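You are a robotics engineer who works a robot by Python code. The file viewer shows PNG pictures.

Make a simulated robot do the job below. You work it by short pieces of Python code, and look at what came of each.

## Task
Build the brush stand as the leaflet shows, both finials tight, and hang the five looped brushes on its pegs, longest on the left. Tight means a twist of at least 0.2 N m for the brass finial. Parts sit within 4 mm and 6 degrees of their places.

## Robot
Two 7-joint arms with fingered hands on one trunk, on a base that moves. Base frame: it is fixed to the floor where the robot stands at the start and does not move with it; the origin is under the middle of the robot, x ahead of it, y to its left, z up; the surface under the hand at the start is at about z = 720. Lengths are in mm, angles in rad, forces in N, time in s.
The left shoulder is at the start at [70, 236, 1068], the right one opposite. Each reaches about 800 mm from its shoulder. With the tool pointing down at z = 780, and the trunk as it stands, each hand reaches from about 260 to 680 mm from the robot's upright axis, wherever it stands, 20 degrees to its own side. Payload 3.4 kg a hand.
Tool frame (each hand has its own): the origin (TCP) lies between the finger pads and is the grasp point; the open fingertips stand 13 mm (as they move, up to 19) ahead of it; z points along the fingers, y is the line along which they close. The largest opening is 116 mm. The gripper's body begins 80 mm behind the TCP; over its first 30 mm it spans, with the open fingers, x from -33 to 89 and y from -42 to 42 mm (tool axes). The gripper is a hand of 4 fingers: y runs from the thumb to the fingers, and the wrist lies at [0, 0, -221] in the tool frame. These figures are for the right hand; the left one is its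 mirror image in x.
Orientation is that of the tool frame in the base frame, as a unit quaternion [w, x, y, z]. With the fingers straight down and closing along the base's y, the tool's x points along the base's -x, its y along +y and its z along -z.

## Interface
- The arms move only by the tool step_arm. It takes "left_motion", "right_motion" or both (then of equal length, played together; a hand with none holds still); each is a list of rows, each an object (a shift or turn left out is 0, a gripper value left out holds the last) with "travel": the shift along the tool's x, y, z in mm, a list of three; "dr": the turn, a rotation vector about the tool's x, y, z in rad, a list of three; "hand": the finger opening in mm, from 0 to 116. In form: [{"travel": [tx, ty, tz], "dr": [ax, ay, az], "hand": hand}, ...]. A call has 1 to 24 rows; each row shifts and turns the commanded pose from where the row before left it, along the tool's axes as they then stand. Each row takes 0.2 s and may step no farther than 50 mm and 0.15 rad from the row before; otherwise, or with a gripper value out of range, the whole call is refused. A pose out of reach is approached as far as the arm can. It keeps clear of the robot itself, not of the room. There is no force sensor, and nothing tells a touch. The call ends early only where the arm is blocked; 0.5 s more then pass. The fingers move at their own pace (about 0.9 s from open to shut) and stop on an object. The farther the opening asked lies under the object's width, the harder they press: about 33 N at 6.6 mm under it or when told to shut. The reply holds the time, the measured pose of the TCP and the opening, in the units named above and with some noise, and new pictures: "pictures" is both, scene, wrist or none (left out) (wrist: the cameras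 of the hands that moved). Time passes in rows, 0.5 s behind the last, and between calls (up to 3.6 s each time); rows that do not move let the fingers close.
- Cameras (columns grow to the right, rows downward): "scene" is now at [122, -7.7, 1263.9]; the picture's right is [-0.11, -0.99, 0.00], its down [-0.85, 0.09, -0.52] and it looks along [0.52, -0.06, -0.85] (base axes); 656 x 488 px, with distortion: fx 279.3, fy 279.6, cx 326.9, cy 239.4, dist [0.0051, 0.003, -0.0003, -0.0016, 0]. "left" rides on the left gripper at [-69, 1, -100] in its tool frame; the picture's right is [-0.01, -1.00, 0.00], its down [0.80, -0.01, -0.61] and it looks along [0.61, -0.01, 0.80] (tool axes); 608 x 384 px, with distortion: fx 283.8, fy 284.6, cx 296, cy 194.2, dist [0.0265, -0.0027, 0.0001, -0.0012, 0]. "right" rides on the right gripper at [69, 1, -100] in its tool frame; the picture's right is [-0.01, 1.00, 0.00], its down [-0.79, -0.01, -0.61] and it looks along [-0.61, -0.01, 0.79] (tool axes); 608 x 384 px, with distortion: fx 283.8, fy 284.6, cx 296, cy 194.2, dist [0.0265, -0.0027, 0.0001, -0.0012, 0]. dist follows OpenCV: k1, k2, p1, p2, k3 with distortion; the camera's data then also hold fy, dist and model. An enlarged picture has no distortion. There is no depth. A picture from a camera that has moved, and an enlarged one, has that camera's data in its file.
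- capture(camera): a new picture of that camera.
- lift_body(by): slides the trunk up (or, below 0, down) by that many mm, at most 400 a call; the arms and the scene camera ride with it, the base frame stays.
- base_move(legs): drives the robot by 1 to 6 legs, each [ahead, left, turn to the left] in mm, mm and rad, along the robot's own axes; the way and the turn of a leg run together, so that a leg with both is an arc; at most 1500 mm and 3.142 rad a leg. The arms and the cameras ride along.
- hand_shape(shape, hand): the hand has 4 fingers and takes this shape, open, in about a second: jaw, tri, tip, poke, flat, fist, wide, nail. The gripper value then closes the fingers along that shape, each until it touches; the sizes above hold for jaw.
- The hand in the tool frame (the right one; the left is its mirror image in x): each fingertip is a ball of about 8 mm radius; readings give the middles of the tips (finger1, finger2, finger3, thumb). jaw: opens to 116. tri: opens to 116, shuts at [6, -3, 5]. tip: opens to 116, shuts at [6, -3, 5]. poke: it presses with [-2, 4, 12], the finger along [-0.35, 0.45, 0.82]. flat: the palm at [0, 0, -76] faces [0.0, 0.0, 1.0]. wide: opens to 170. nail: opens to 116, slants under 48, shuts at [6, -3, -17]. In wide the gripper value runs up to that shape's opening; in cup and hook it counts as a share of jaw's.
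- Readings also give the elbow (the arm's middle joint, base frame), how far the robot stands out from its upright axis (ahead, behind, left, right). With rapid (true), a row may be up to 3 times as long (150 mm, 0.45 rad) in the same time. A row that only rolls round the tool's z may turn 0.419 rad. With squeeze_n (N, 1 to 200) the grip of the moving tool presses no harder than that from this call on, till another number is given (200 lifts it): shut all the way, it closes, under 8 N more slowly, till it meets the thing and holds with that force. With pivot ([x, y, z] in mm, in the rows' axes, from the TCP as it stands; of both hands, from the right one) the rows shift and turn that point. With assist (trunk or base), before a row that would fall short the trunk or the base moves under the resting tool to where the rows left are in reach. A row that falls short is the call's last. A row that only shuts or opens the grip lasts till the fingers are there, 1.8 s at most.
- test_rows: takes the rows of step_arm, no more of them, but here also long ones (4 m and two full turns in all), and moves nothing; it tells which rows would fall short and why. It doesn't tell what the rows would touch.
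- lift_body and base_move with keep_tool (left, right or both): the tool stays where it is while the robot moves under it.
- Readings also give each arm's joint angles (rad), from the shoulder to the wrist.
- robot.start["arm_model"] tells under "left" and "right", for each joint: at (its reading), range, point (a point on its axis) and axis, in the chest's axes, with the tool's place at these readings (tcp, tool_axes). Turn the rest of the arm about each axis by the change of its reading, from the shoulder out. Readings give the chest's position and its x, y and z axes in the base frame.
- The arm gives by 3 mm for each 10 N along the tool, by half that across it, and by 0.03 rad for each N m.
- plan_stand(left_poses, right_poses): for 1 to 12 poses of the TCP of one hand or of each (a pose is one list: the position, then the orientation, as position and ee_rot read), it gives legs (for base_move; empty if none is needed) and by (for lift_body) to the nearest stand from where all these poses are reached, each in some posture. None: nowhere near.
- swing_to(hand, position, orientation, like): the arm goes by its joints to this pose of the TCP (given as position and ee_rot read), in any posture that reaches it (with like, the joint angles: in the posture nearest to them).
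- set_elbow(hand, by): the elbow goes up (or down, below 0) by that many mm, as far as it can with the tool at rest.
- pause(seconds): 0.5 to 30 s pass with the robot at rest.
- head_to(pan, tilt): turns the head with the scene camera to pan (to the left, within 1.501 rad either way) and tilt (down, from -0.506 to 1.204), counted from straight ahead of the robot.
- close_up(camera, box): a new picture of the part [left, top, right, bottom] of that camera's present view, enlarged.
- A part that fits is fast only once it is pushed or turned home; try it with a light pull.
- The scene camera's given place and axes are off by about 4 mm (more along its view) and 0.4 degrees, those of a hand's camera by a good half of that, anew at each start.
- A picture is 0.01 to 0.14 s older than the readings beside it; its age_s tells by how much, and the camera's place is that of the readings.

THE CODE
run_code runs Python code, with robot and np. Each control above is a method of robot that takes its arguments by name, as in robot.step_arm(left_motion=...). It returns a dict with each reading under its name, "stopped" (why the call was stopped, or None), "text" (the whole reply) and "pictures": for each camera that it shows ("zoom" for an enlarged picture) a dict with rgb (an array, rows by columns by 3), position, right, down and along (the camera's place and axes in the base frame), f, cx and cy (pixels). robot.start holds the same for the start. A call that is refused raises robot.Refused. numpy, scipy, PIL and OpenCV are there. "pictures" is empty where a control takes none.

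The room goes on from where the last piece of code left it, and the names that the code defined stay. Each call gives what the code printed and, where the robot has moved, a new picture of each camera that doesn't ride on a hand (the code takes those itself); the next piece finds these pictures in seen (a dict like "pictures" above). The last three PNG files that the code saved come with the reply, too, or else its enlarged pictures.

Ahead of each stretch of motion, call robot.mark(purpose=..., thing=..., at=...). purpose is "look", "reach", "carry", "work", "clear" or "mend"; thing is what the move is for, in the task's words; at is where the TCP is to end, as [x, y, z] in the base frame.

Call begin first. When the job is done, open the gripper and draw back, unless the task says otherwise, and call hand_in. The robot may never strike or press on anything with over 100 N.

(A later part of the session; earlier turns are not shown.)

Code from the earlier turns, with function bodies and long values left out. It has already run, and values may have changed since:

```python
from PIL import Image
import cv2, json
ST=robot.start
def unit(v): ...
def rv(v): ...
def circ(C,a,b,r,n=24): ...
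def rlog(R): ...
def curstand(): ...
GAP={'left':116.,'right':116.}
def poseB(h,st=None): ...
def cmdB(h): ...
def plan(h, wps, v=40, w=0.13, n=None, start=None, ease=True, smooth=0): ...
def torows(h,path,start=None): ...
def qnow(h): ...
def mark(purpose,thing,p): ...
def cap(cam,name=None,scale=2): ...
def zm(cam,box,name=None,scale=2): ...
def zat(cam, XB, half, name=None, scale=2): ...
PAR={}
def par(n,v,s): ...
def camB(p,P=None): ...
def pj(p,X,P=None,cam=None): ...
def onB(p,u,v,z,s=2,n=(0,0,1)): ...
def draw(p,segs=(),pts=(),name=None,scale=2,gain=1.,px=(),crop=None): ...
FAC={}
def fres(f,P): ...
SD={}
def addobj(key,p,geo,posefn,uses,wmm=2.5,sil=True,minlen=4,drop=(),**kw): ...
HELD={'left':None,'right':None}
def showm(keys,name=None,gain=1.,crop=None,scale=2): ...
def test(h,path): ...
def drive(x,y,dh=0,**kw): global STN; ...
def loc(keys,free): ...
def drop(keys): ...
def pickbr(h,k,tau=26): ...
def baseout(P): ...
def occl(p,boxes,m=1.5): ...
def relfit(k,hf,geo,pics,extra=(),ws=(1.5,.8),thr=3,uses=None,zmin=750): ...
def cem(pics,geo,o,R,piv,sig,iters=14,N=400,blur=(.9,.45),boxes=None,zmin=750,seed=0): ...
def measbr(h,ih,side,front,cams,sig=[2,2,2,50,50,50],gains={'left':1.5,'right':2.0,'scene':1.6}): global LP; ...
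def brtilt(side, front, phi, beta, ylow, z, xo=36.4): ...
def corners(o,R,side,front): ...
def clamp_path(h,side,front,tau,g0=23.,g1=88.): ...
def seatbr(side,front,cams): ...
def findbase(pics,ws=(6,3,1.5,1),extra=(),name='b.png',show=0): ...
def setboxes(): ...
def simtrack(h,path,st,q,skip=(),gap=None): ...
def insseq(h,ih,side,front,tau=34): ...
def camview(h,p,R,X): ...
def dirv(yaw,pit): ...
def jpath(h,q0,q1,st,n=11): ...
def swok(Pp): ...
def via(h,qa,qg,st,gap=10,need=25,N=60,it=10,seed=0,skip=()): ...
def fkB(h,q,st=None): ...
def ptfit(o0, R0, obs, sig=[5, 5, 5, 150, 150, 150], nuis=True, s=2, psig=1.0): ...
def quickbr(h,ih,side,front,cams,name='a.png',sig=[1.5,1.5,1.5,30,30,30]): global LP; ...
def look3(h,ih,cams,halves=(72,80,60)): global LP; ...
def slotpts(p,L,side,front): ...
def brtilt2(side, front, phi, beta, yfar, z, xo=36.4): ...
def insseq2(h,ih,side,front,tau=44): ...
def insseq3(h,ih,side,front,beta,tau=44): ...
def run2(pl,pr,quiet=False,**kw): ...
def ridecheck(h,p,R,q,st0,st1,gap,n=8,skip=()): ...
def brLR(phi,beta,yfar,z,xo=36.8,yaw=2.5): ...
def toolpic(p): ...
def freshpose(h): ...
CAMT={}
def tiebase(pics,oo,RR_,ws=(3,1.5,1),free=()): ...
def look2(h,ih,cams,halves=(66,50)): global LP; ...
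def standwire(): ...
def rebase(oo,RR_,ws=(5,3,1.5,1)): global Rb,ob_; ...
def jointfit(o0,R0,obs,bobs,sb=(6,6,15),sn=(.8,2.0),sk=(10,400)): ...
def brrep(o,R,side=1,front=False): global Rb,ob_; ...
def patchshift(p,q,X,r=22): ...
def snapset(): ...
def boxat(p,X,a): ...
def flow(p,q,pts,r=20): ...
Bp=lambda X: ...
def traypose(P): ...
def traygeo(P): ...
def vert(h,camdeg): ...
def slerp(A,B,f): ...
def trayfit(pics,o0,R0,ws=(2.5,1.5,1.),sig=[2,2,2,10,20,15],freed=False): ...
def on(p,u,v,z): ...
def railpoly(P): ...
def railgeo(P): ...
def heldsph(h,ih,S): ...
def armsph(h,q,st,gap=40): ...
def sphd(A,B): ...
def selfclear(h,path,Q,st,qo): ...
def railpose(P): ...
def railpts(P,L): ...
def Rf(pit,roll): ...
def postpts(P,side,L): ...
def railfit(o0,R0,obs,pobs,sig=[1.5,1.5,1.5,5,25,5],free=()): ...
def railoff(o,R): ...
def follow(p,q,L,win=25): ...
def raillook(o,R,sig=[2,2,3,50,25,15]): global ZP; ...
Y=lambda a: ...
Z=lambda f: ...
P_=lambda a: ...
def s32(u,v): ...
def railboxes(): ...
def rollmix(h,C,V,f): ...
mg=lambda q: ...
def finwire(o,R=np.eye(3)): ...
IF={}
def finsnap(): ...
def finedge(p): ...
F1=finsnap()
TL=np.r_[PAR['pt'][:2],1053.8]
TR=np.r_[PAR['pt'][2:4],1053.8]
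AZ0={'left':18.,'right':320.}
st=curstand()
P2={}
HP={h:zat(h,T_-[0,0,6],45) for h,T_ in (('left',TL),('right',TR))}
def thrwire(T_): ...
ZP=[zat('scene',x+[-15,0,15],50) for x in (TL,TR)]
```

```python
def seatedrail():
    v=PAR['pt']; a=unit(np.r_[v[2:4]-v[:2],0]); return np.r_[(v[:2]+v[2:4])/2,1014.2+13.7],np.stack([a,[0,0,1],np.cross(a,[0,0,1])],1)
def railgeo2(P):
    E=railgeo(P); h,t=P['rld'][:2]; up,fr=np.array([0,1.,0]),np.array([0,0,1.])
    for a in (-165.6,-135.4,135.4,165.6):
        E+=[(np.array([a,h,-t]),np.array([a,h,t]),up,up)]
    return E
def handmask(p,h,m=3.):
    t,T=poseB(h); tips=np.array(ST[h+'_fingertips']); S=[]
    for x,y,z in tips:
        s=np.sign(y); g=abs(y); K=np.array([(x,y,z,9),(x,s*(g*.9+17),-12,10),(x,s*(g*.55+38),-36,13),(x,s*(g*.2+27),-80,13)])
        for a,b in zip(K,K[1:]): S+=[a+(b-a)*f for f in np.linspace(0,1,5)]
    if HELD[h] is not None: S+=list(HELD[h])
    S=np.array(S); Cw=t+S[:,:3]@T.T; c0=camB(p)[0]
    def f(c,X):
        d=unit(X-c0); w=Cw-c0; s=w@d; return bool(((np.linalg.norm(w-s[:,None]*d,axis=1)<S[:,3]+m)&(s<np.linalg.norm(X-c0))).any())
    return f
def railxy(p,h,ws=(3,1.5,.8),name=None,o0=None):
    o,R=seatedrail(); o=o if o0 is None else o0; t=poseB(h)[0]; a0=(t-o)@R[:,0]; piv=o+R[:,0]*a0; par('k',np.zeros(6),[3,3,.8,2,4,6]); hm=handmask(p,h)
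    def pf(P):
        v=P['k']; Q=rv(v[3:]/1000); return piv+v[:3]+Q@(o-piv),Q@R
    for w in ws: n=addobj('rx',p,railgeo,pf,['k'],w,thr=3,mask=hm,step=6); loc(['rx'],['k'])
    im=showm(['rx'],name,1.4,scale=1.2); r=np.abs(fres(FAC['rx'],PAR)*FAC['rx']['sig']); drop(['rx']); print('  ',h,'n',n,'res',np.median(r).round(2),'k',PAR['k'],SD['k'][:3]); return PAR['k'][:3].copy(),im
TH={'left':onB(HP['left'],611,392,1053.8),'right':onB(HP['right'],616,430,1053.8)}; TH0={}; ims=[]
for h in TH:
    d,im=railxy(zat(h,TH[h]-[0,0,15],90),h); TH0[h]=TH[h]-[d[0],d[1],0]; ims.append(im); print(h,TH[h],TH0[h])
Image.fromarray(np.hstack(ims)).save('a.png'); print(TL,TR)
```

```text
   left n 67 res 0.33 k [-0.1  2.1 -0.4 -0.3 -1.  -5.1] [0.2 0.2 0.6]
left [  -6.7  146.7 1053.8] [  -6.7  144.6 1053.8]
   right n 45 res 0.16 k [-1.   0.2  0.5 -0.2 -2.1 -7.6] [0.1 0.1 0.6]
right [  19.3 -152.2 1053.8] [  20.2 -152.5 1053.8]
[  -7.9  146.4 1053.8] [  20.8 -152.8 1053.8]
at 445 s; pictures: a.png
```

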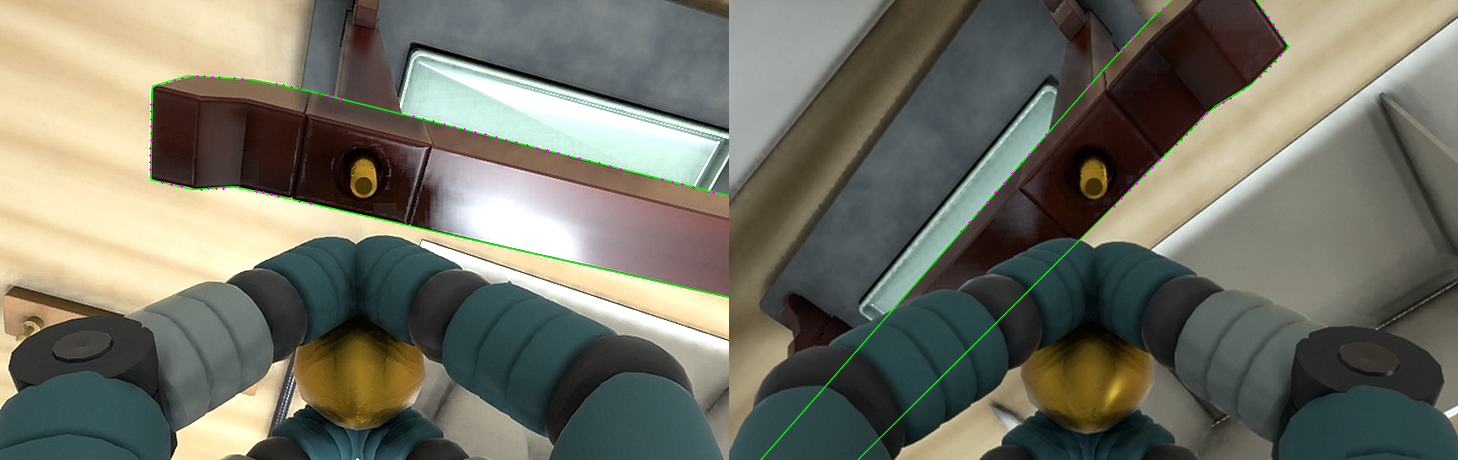

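```python
P2={}
for h in TH:
    t,T=poseB(h); c,C=cmdB(h); foot=t+T@[0,0,IF[h]]; d=TH[h]+[0,0,4]-foot; P2[h]=[[c+d*f*[1,1,0]+[0,0,d[2]*g],C,0.] for f,g in ((.25,0),(.6,.1),(.9,.5),(1,1),(1,1))]
run2(P2['left'],P2['right'])
def finoff(hs=('left','right'),name='a.png'):
    out={}; ims=[]
    for h in hs:
        d,im=railxy(zat(h,TH0[h]-[0,0,15],95),h); t,T=poseB(h); th=TH0[h]+d; out[h]=t+T@[0,0,IF[h]]-th; ims.append(im); print(h,'foot - thread tip',out[h].round(1),'tilt',np.degrees(T[:2,2]).round(2))
    Image.fromarray(np.hstack(ims)).save(name); return out
OFF=finoff()
```

```text
left t 446.3 at [  -6.7  146.  1085.5] err [ 3.7  1.8 -1.6] rot err mrad [-4.  -0.4 -7.8] gap 0.0 q [1.4, 0.62, -1.48, 1.55, 1.44, -1.55, 2.8] elb [-217.  369. 1316.] chest z 1354.6
right t 446.3 at [  18.  -150.9 1083.8] err [-0.3  1.8 -0.5] rot err mrad [-4.5 -0.2  1.2] gap 0.0 q [1.19, 0.51, -1.16, 1.41, -1.94, 1.72, -0.07] elb [-217. -349. 1271.] chest z 1354.6
   left n 43 res 0.33 k [ 0.8  0.2  0.3 -0.1 -2.9 -3.6] [0.3 0.2 0.8]
left foot - thread tip [-0.8  1.1  4.5] tilt [ 0.  -0.2]
   right n 36 res 0.46 k [-1.5  0.3 -0.4 -0.1  0.2 -7.8] [0.2 0.1 0.6]
right foot - thread tip [-0.7  1.2  4.5] tilt [ 0.  -0.3]
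at 446 s; pictures: scene, a.png
```

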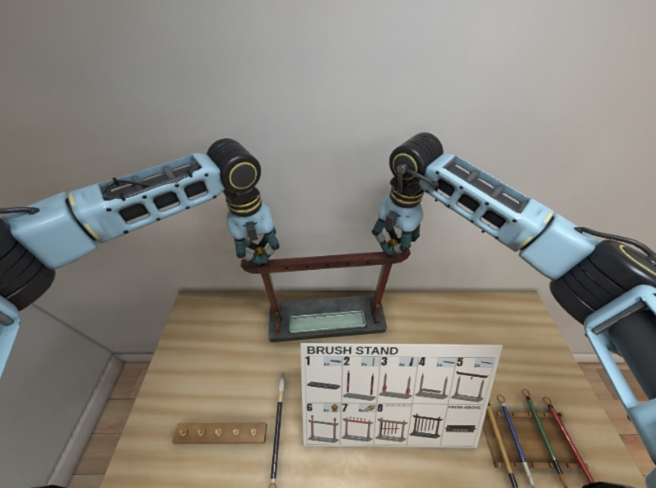

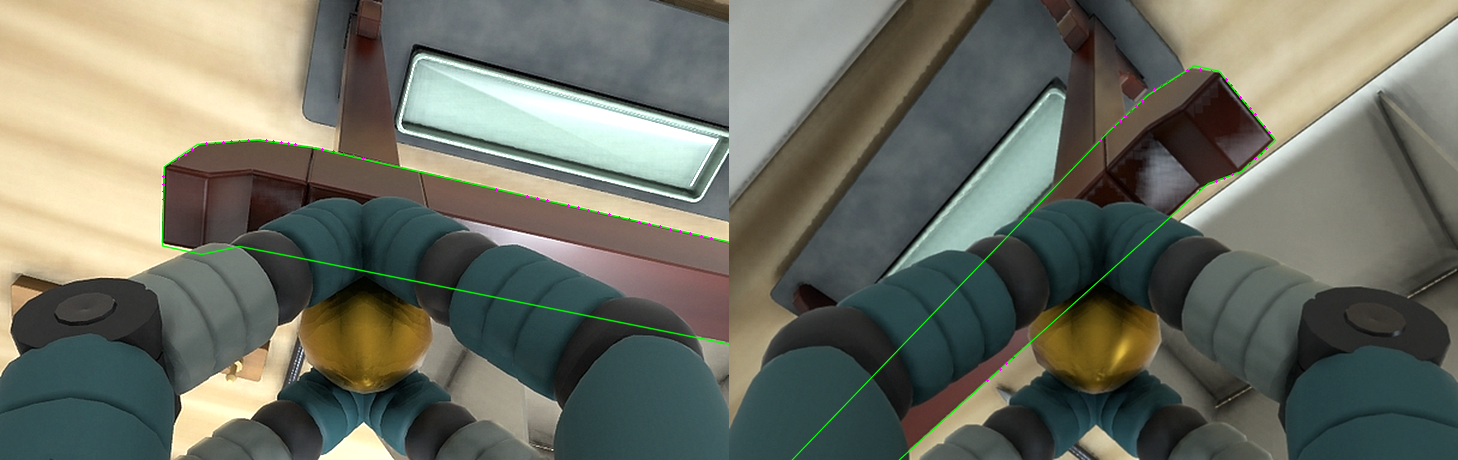

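```python
F0=finsnap(); P2={}
for h in TH:
    c,C=cmdB(h); d=-OFF[h]; P2[h]=[[c+[d[0],d[1],z],C,0.] for z in (-1,-3,-5,-6.5,-7.7,-7.7)]
run2(P2['left'],P2['right']); OFF=finoff()
F1=finsnap(); print([(finedge(F0[h])[0],finedge(F1[h])[0]) for h in F1])
ZP=[zat('scene',x+[0,0,10],50) for x in (TL,TR)]
Image.fromarray(np.hstack([draw(p,scale=2,gain=1.5,crop=[300,150,1000,850]) for p in ZP])).save('c.png')
Image.fromarray(np.hstack([draw(p,scale=1.2,gain=1.5) for p in F1.values()])).save('b.png')
```

```text
left t 448.0 at [  -7.3  143.6 1079.5] err [2.3 0.5 0.1] rot err mrad [-4.  -0.4 -7.8] gap 0.0 q [1.39, 0.62, -1.49, 1.54, 1.43, -1.54, 2.8] elb [-217.  369. 1315.] chest z 1354.6
right t 448.0 at [  19.5 -154.2 1076. ] err [ 0.5 -0.4 -0.6] rot err mrad [-4.5 -0.2  1.2] gap 0.0 q [1.18, 0.51, -1.17, 1.4, -1.95, 1.7, -0.08] elb [-216. -346. 1272.] chest z 1354.6
   left n 54 res 0.39 k [ 1.1  2.4  0.4 -0.  -2.9 -2.8] [0.3 0.2 0.8]
left foot - thread tip [-1.7 -3.5 -1.6] tilt [ 0.  -0.2]
   right n 21 res 0.28 k [-2.7  0.8 -0.5  0.3  1.1 -0.6] [0.2 0.1 0.7]
right foot - thread tip [ 2.  -2.7 -3.2] tilt [ 0.  -0.3]
[(np.float64(342.0), np.float64(341.9)), (np.float64(355.7), np.float64(355.6))]
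at 448 s; pictures: scene, a.png, c.png, b.png
```

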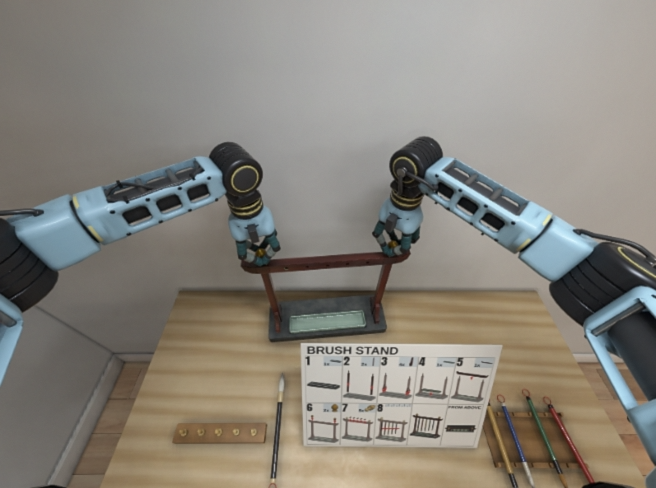

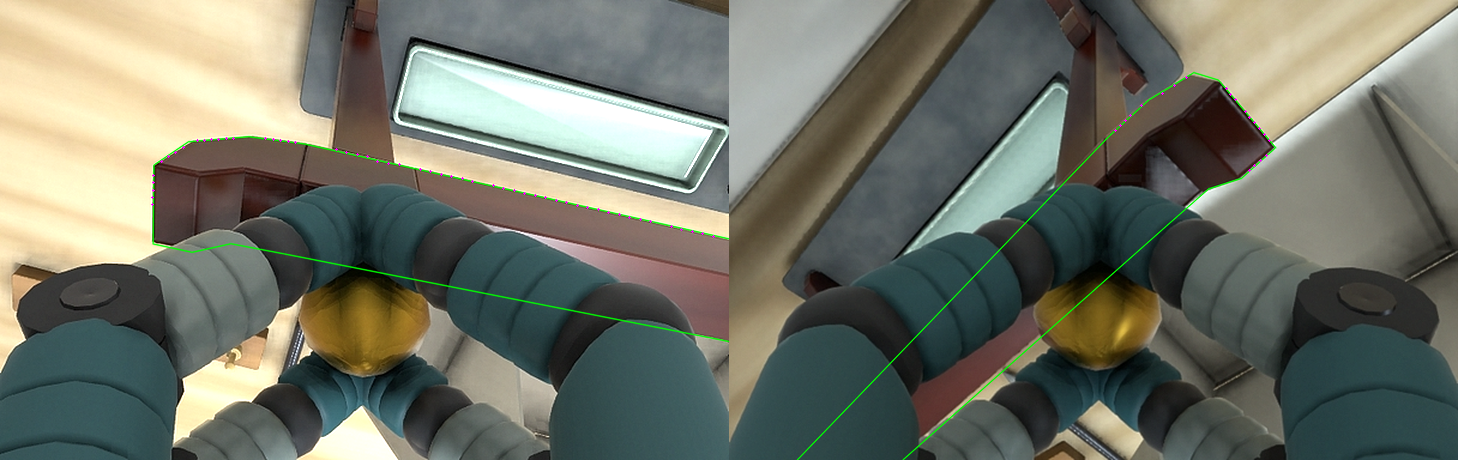

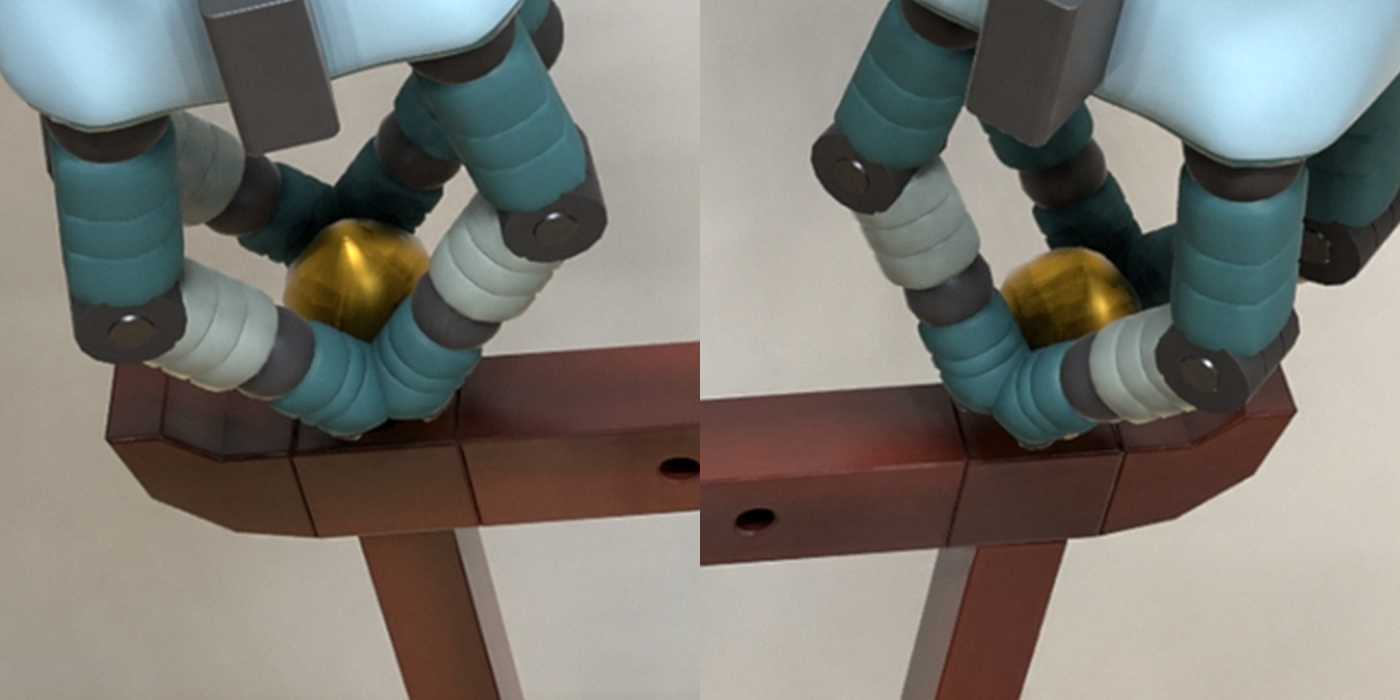

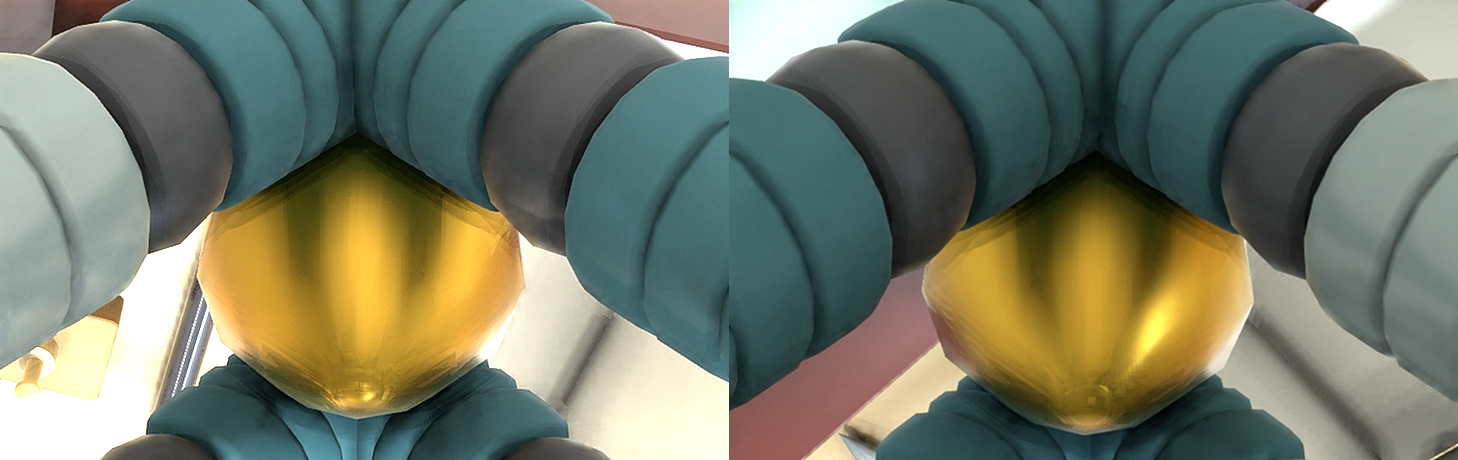

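```python
for i in range(4):
    r=robot.close_up(camera='left',box=[200,100,400,226]); p=r['pictures']['zoom']; print([k for k in r if 'left' in k][:4] if i==0 else '',r.get('left_position'),np.round(p['position'],1),np.round(p['along'],4).tolist())
print(ST['left_position'])
```

```text
[] None [ 740.3  157.6 1181. ] [-0.5482, -0.2625, -0.7941]
 None [ 740.3  157.6 1181. ] [-0.5482, -0.2625, -0.7941]
 None [ 740.3  157.6 1181. ] [-0.5482, -0.2625, -0.7941]
 None [ 740.3  157.6 1181. ] [-0.5482, -0.2625, -0.7941]
[677.9, 125.7, 1079.5]
at 448 s; pictures: 1187_zoom.png, 1188_zoom.png, 1189_zoom.png
```

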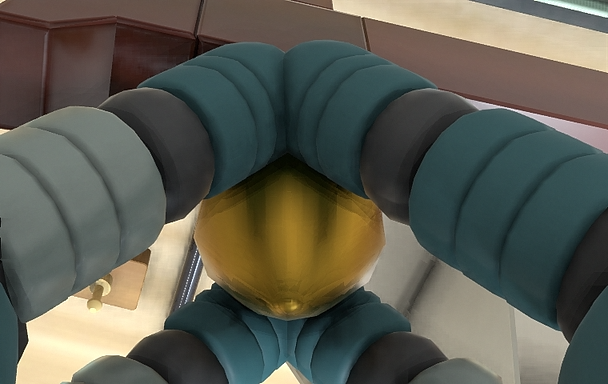

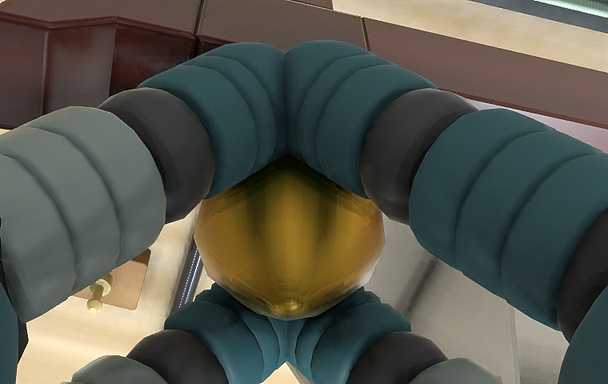

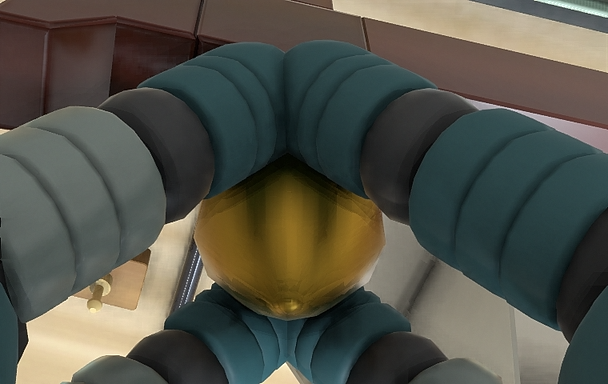

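```python
def picpose(p):
    h=p['cam']; camB(p); T=p['RB']@CAMT[h][1].T; return p['oB']-T@CAMT[h][0],T
for h in TH:
    print(h,poseB(h)[0],freshpose(h)[0],'earlier pic',picpose(HP[h])[0],(1000*rlog(poseB(h)[1].T@freshpose(h)[1])).round(1),PAR[h])
    for p in (F0[h],F1[h]): print('   ',picpose(p)[0])
```

```text
left [  -7.3  143.6 1079.5] [  -7.   145.6 1081.6] earlier pic [ -31.8  140.9 1091.7] [2.1 2.5 0.5] [1.3 1.2 0.5 2.2 0.2 2. ]
    [  -8.5  144.9 1086.5]
    [  -7.   145.6 1081.6]
right [  19.5 -154.2 1076. ] [  17.8 -155.2 1075.8] earlier pic [   0.1 -137.1 1091.3] [-0.2  2.4  2.4] [-0.3  0.3  2.5 -0.6  1.9 -0.3]
    [  17.5 -154.  1083.8]
    [  17.8 -155.2 1075.8]
at 448 s; pictures: none, as the robot has not moved
```

```python
PROF=np.array([(10,0),(10,5),(8.4,7),(8.6,12),(13.5,18),(13.5,27),(8.5,35),(1.2,40)],float)
def bandx(p,o,z=24.):
    # left/right silhouette of the band along the image row through it -> lateral offset (mm, along picture's right)
    im=cv2.GaussianBlur(p['rgb'].astype(np.float32),(0,0),1.); c=pj(p,o+[0,0,z])[0]; oc,Rc=camB(p); k=p['f']/((o+[0,0,z]-oc)@Rc[:,2])
    m=(im[...,0]>1.55*im[...,2]+6)&(im[...,1]>1.25*im[...,2])&(im[...,1]>.55*im[...,0]); n,lab=cv2.connectedComponents(m.astype(np.uint8)); v0=int(c[1]+(6*k if p['cam']!='scene' else -7*k)); m=lab==lab[v0,int(c[0])]
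    ys,xs=np.nonzero(m); return xs.min()-.5,xs.max()+.5,ys.min()-.5,ys.max()+.5,k,c,m
def finsil(p,o):
    P=np.array([o+[r*np.cos(a),r*np.sin(a),z] for r,z in PROF[4:] for a in np.linspace(0,2*np.pi,48)]); U=pj(p,P); return U[:,0].min(),U[:,0].max(),U[:,1].min(),U[:,1].max()
def finoff(hs=('left','right'),name='a.png'):
    out={}; ims=[]
    for h in hs:
        p=zat(h,TH0[h]-[0,0,15],95); d,im=railxy(p,h); t,T=picpose(p); th=TH0[h]+d; foot=t+T@[0,0,IF[h]]; out[h]=foot-th
        z=zm(h,[226,125,366,213]); ims.append(draw(z,finwire(foot,-T*[1,-1,1] if False else np.eye(3)),scale=1.2,gain=1.5)); print(h,'foot - thread tip',out[h].round(1),'tool x',T[:2,0].round(2),'tool y',T[:2,1].round(2))
    Image.fromarray(np.hstack(ims)).save(name); return out
OFF=finoff()
ims=[]
for h,x in (('left',TL),('right',TR)):
    p=zat('scene',x+[0,0,10],50); d,im=railxy(p,h); th=TH0[h]+d; o=th+[0,0,OFF[h][2]]
    ims.append(draw(p,finwire(o),scale=3,gain=1.5,crop=[634,300,1334,1000]))
Image.fromarray(np.hstack(ims)).save('b.png')
```

```text
left n 53 res 0.39 k [ 1.1  2.4  0.3 -0.  -2.9 -2.8] [0.3 0.2 0.8]
left foot - thread tip [-1.4 -1.6  0.6] tool x [-0.9 -0.3] tool y [-0.3  0.9]
   right n 22 res 0.6 k [-2.8  0.9 -0.5  0.5 -0.1 -0. ] [0.2 0.1 0.7]
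right foot - thread tip [ 0.4 -3.8 -3.5] tool x [ 0.8 -0.6] tool y [-0.6 -0.8]
   left n 59 res 0.3 k [  2.9   1.4   0.    0.8   0.6 -11.7] [0.5 0.3 0.8]
   right n 58 res 0.25 k [ 0.5 -0.2 -0.2  0.3 -0.8 -4.6] [0.6 0.4 0.8]
at 448 s; pictures: a.png, b.png
```

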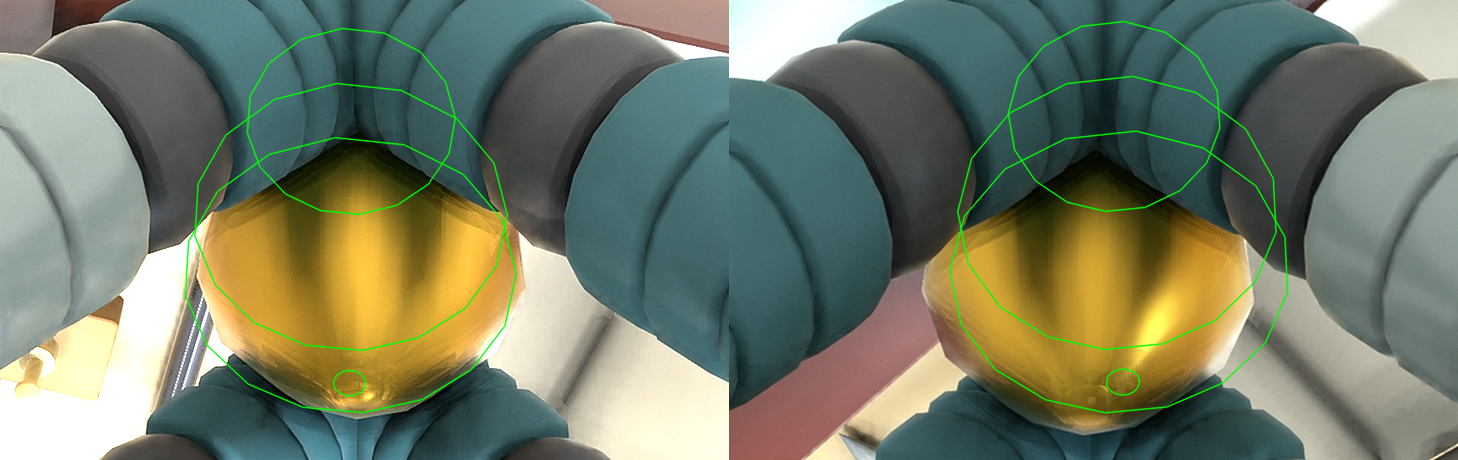

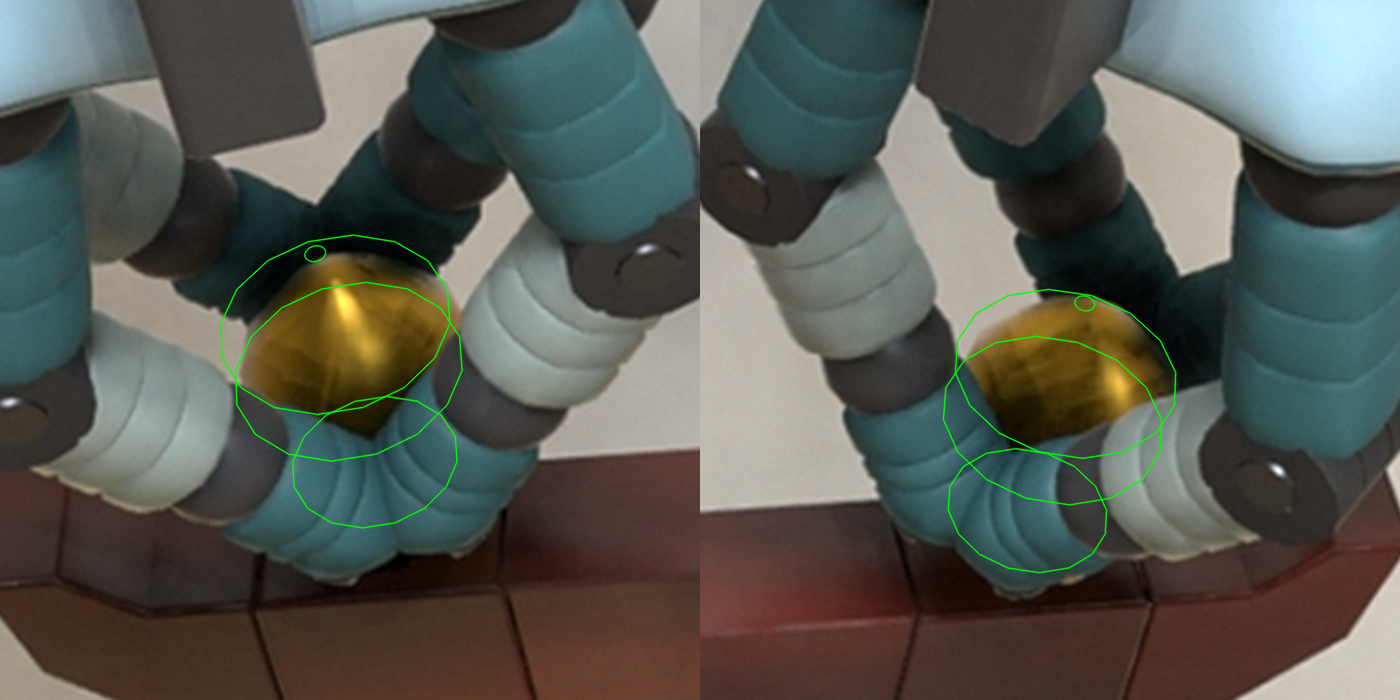

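```python
FXY={'left':np.array([0,-.85]),'right':np.array([-1.4,-2.5])}
def finoff(hs=('left','right'),name='a.png'):
    out={}; ims=[]
    for h in hs:
        p=zat(h,TH0[h]-[0,0,15],95); d,im=railxy(p,h); t,T=picpose(p); th=TH0[h]+d; foot=t+T@np.r_[FXY[h],IF[h]]; out[h]=foot-th
        z=zm(h,[226,125,366,213]); ims.append(np.vstack([im,draw(z,finwire(foot),scale=1.2,gain=1.5)])); print(h,'foot - thread tip',out[h].round(1),'edge',finedge(z)[0])
    Image.fromarray(np.hstack(ims)).save(name); return out
cl,Cl=cmdB('left'); cr,Cr=cmdB('right')
run2([[cl+[1.2,2.2,z],Cl,0.] for z in (.5,0,-2,-4,-5,-5)],[[cr+[-.3,.6,z],Cr,0.] for z in (0,0,-.5,-1,-2,-2)])
OFF=finoff()
```

```text
left t 449.2 at [  -5.8  144.6 1077.2] err [ 2.5 -0.8  2.8] rot err mrad [-3.8 -2.4 -7.8] gap 0.0 q [1.39, 0.62, -1.49, 1.53, 1.42, -1.53, 2.79] elb [-218.  367. 1315.] chest z 1354.6
right t 449.2 at [  20.1 -153.6 1073.9] err [ 1.4 -0.3 -0.7] rot err mrad [-3.4 -2.9  1.2] gap 0.0 q [1.18, 0.51, -1.17, 1.39, -1.95, 1.7, -0.08] elb [-217. -346. 1270.] chest z 1354.6
   left n 45 res 0.34 k [ 2.5  2.2  0.2 -0.2 -2.3 -8.1] [0.3 0.2 0.8]
left foot - thread tip [-0.9 -1.8 -2.8] edge 357.2
   right n 23 res 0.6 k [-3.3  0.2 -0.8  0.6  0.6  0.9] [0.3 0.1 0.7]
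right foot - thread tip [ 0.8 -1.4 -6.7] edge 355.5
at 449 s; pictures: scene, a.png
```

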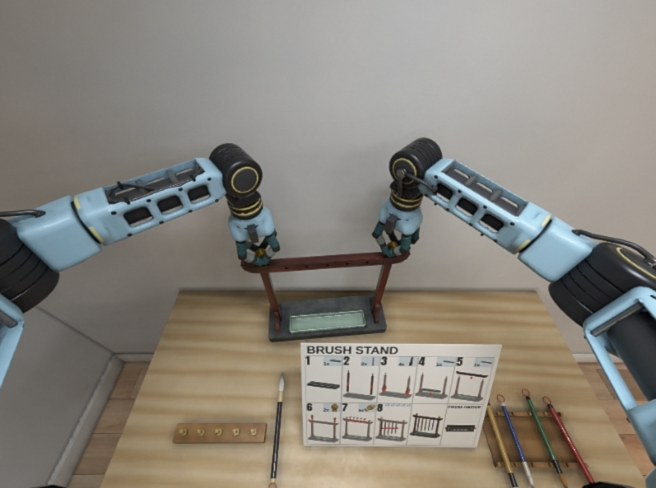

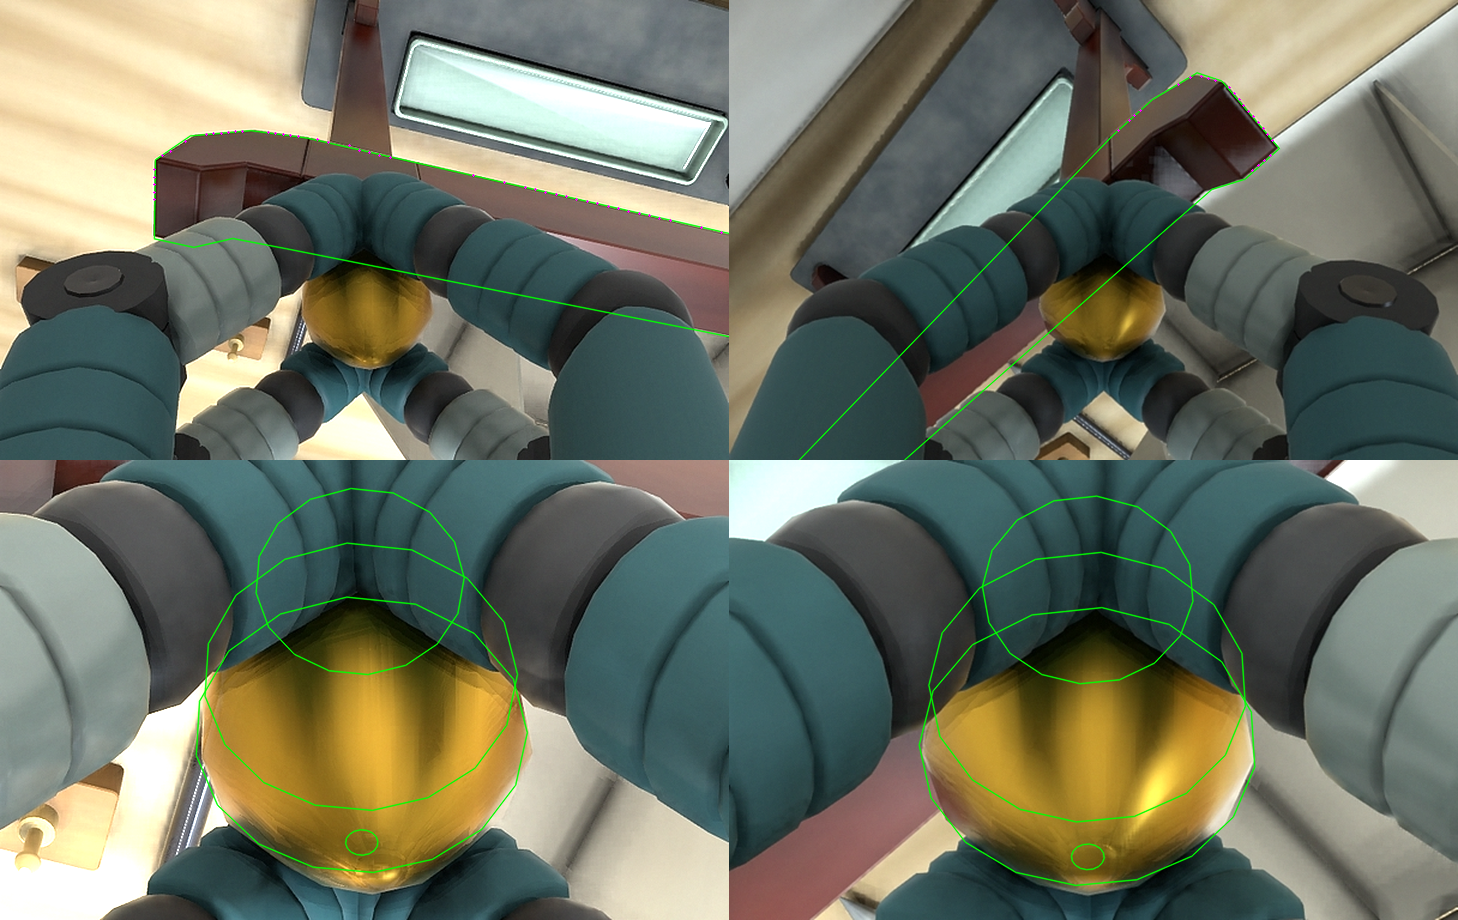

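```python
IF['left']=25.0
cl,Cl=cmdB('left'); cr,Cr=cmdB('right')
run2([[cl+[x,y,z],Cl,0.] for x,y,z in ((0,0,2.5),(.4,1.2,3.5),(.7,2.2,3),(.7,2.2,1),(.7,2.2,-1),(.7,2.2,-2.5),(.7,2.2,-2.5))],[[cr+[-.3,.6,z],Cr,0.] for z in (0,0,0,-.5,-1.2,-2,-2)])
OFF=finoff()
```

```text
left t 450.7 at [  -6.9  149.3 1072.5] err [0.8 1.8 0.6] rot err mrad [-2.  -0.2  0.4] gap 0.0 q [1.38, 0.62, -1.49, 1.54, 1.41, -1.53, 2.79] elb [-217.  369. 1312.] chest z 1354.7
right t 450.7 at [  19.2 -152.7 1074.1] err [ 0.8 -0.   1.5] rot err mrad [-4.5 -0.2  1.2] gap 0.0 q [1.18, 0.51, -1.18, 1.4, -1.95, 1.7, -0.08] elb [-217. -346. 1270.] chest z 1354.7
   left n 37 res 0.09 k [ 2.3  2.3 -0.1 -0.4  0.  -9.5] [0.3 0.3 0.8]
left foot - thread tip [-0.4  1.7 -5.8] edge 352.9
   right n 24 res 0.38 k [-3.1  1.1 -0.6  0.3  0.6 -0. ] [0.3 0.1 0.7]
right foot - thread tip [ 1.2 -0.6 -7.7] edge 357.0
at 451 s; pictures: scene, a.png
```

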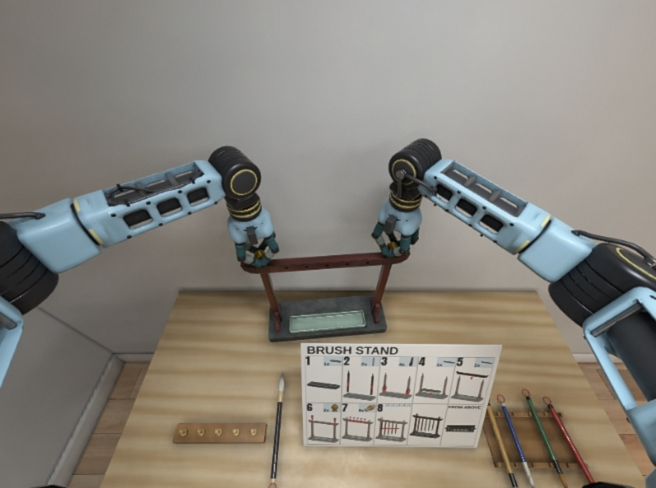

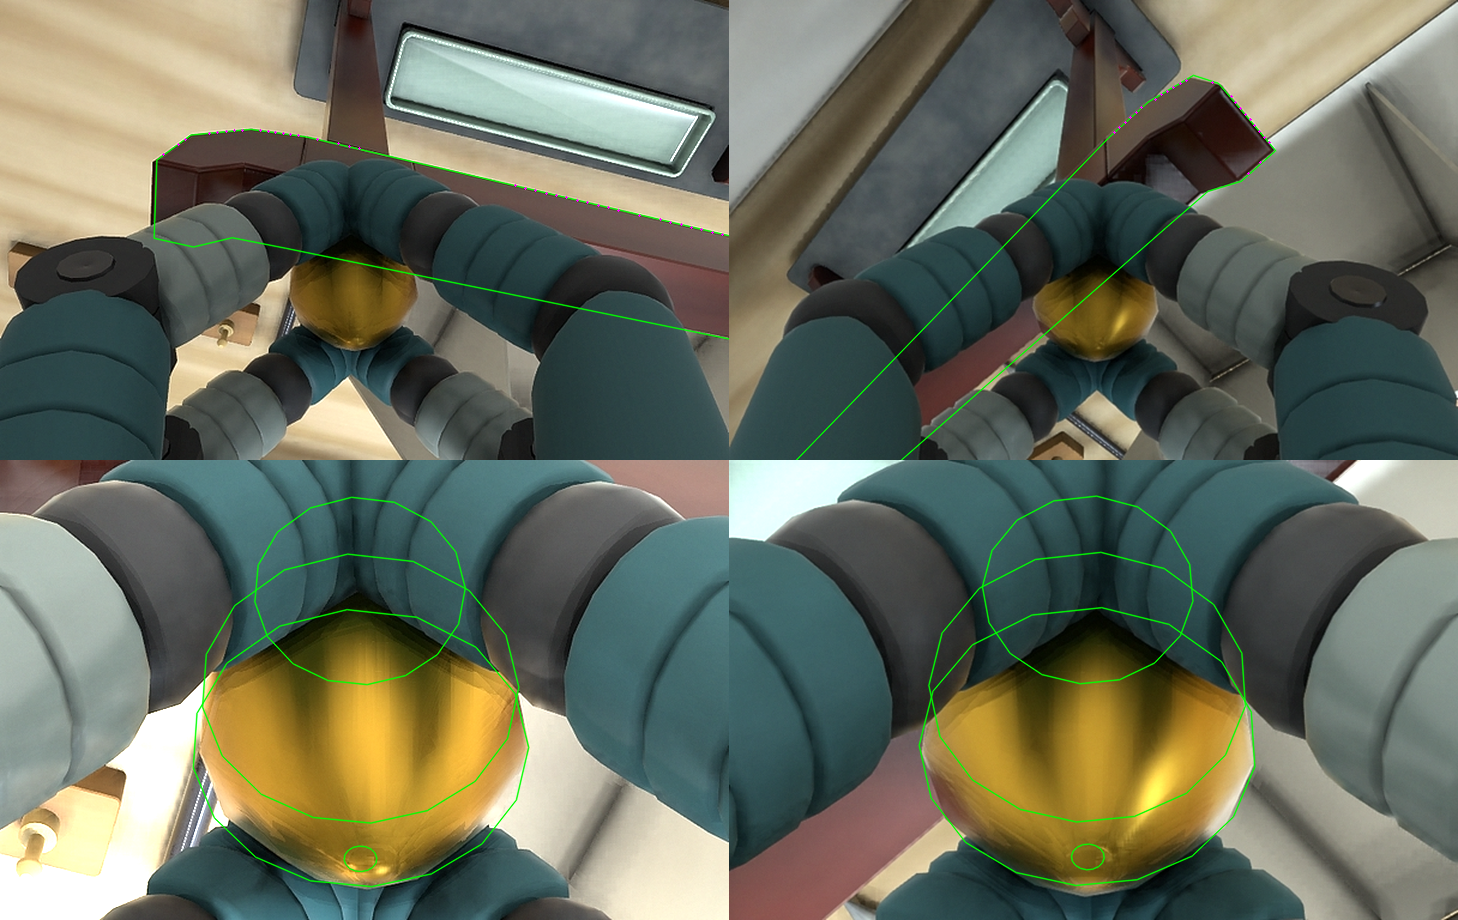

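```python
IF['left']=25.7
cl,Cl=cmdB('left'); cr,Cr=cmdB('right')
run2([[cl+[.2,y,z],Cl,0.] for y,z in ((-.6,-1),(-1,-2.3),(-1,-2.6))],[[cr+[-.4,0,-.3],Cr,0.]]*3,quiet=True)
F0=finsnap(); print([finedge(F0[h])[0] for h in F0])
def rollpath(h,ang,g=None,start=None,mx=.40):
    c,C=start or cmdB(h); g=GAP[h] if g is None else g; n=int(np.ceil(abs(ang)/mx))+1; w=np.ones(n); w[0]=w[-1]=.5; a=np.cumsum(w)/w.sum()*ang
    return [[c,C@rv([0,0,x]),g] for x in a]
mark('work','screw the brass finials on',cmdB('left')[0])
run2(rollpath('left',qnow('left')[6]+2.80),rollpath('right',2.84-qnow('right')[6]))
OFF=finoff()
ZP=[zat('scene',x+[0,0,10],50) for x in (TL,TR)]
Image.fromarray(np.hstack([draw(p,scale=2,gain=1.5,crop=[300,150,1000,850]) for p in ZP])).save('c.png')
Image.fromarray(np.hstack([draw(p,scale=1.2,gain=1.5) for p in F0.values()])).save('b.png')
```

```text
[np.float64(351.1), np.float64(357.8)]
left t 455.1 at [  -5.4  146.5 1070.3] err [2.1 0.  1. ] rot err mrad [-2.8 -3.5 -1.6] gap 0.0 q [1.48, 0.62, -1.64, 1.54, 1.5, -1.45, -2.78] elb [-218.  370. 1331.] chest z 1352.4
right t 455.1 at [  19.1 -151.4 1072.1] err [ 1.   1.3 -0.2] rot err mrad [1.2 3.8 2.9] gap 0.0 q [0.98, 0.39, -0.84, 1.39, -2.22, 1.87, 2.74] elb [-228. -323. 1225.] chest z 1352.4
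   left n 29 res 0.34 k [ 2.1  0.2 -0.4 -0.4  0.6 -1.4] [0.2 0.1 0.6]
left foot - thread tip [-0.7  1.8 -7.6] edge 352.2
   right n 43 res 0.2 k [-0.9 -4.4  0.2  0.5  0.3 -8.5] [0.4 1.2 0.7]
right foot - thread tip [-1.5  3.  -8.1] edge 359.3
at 455 s; pictures: scene, a.png, c.png, b.png
```

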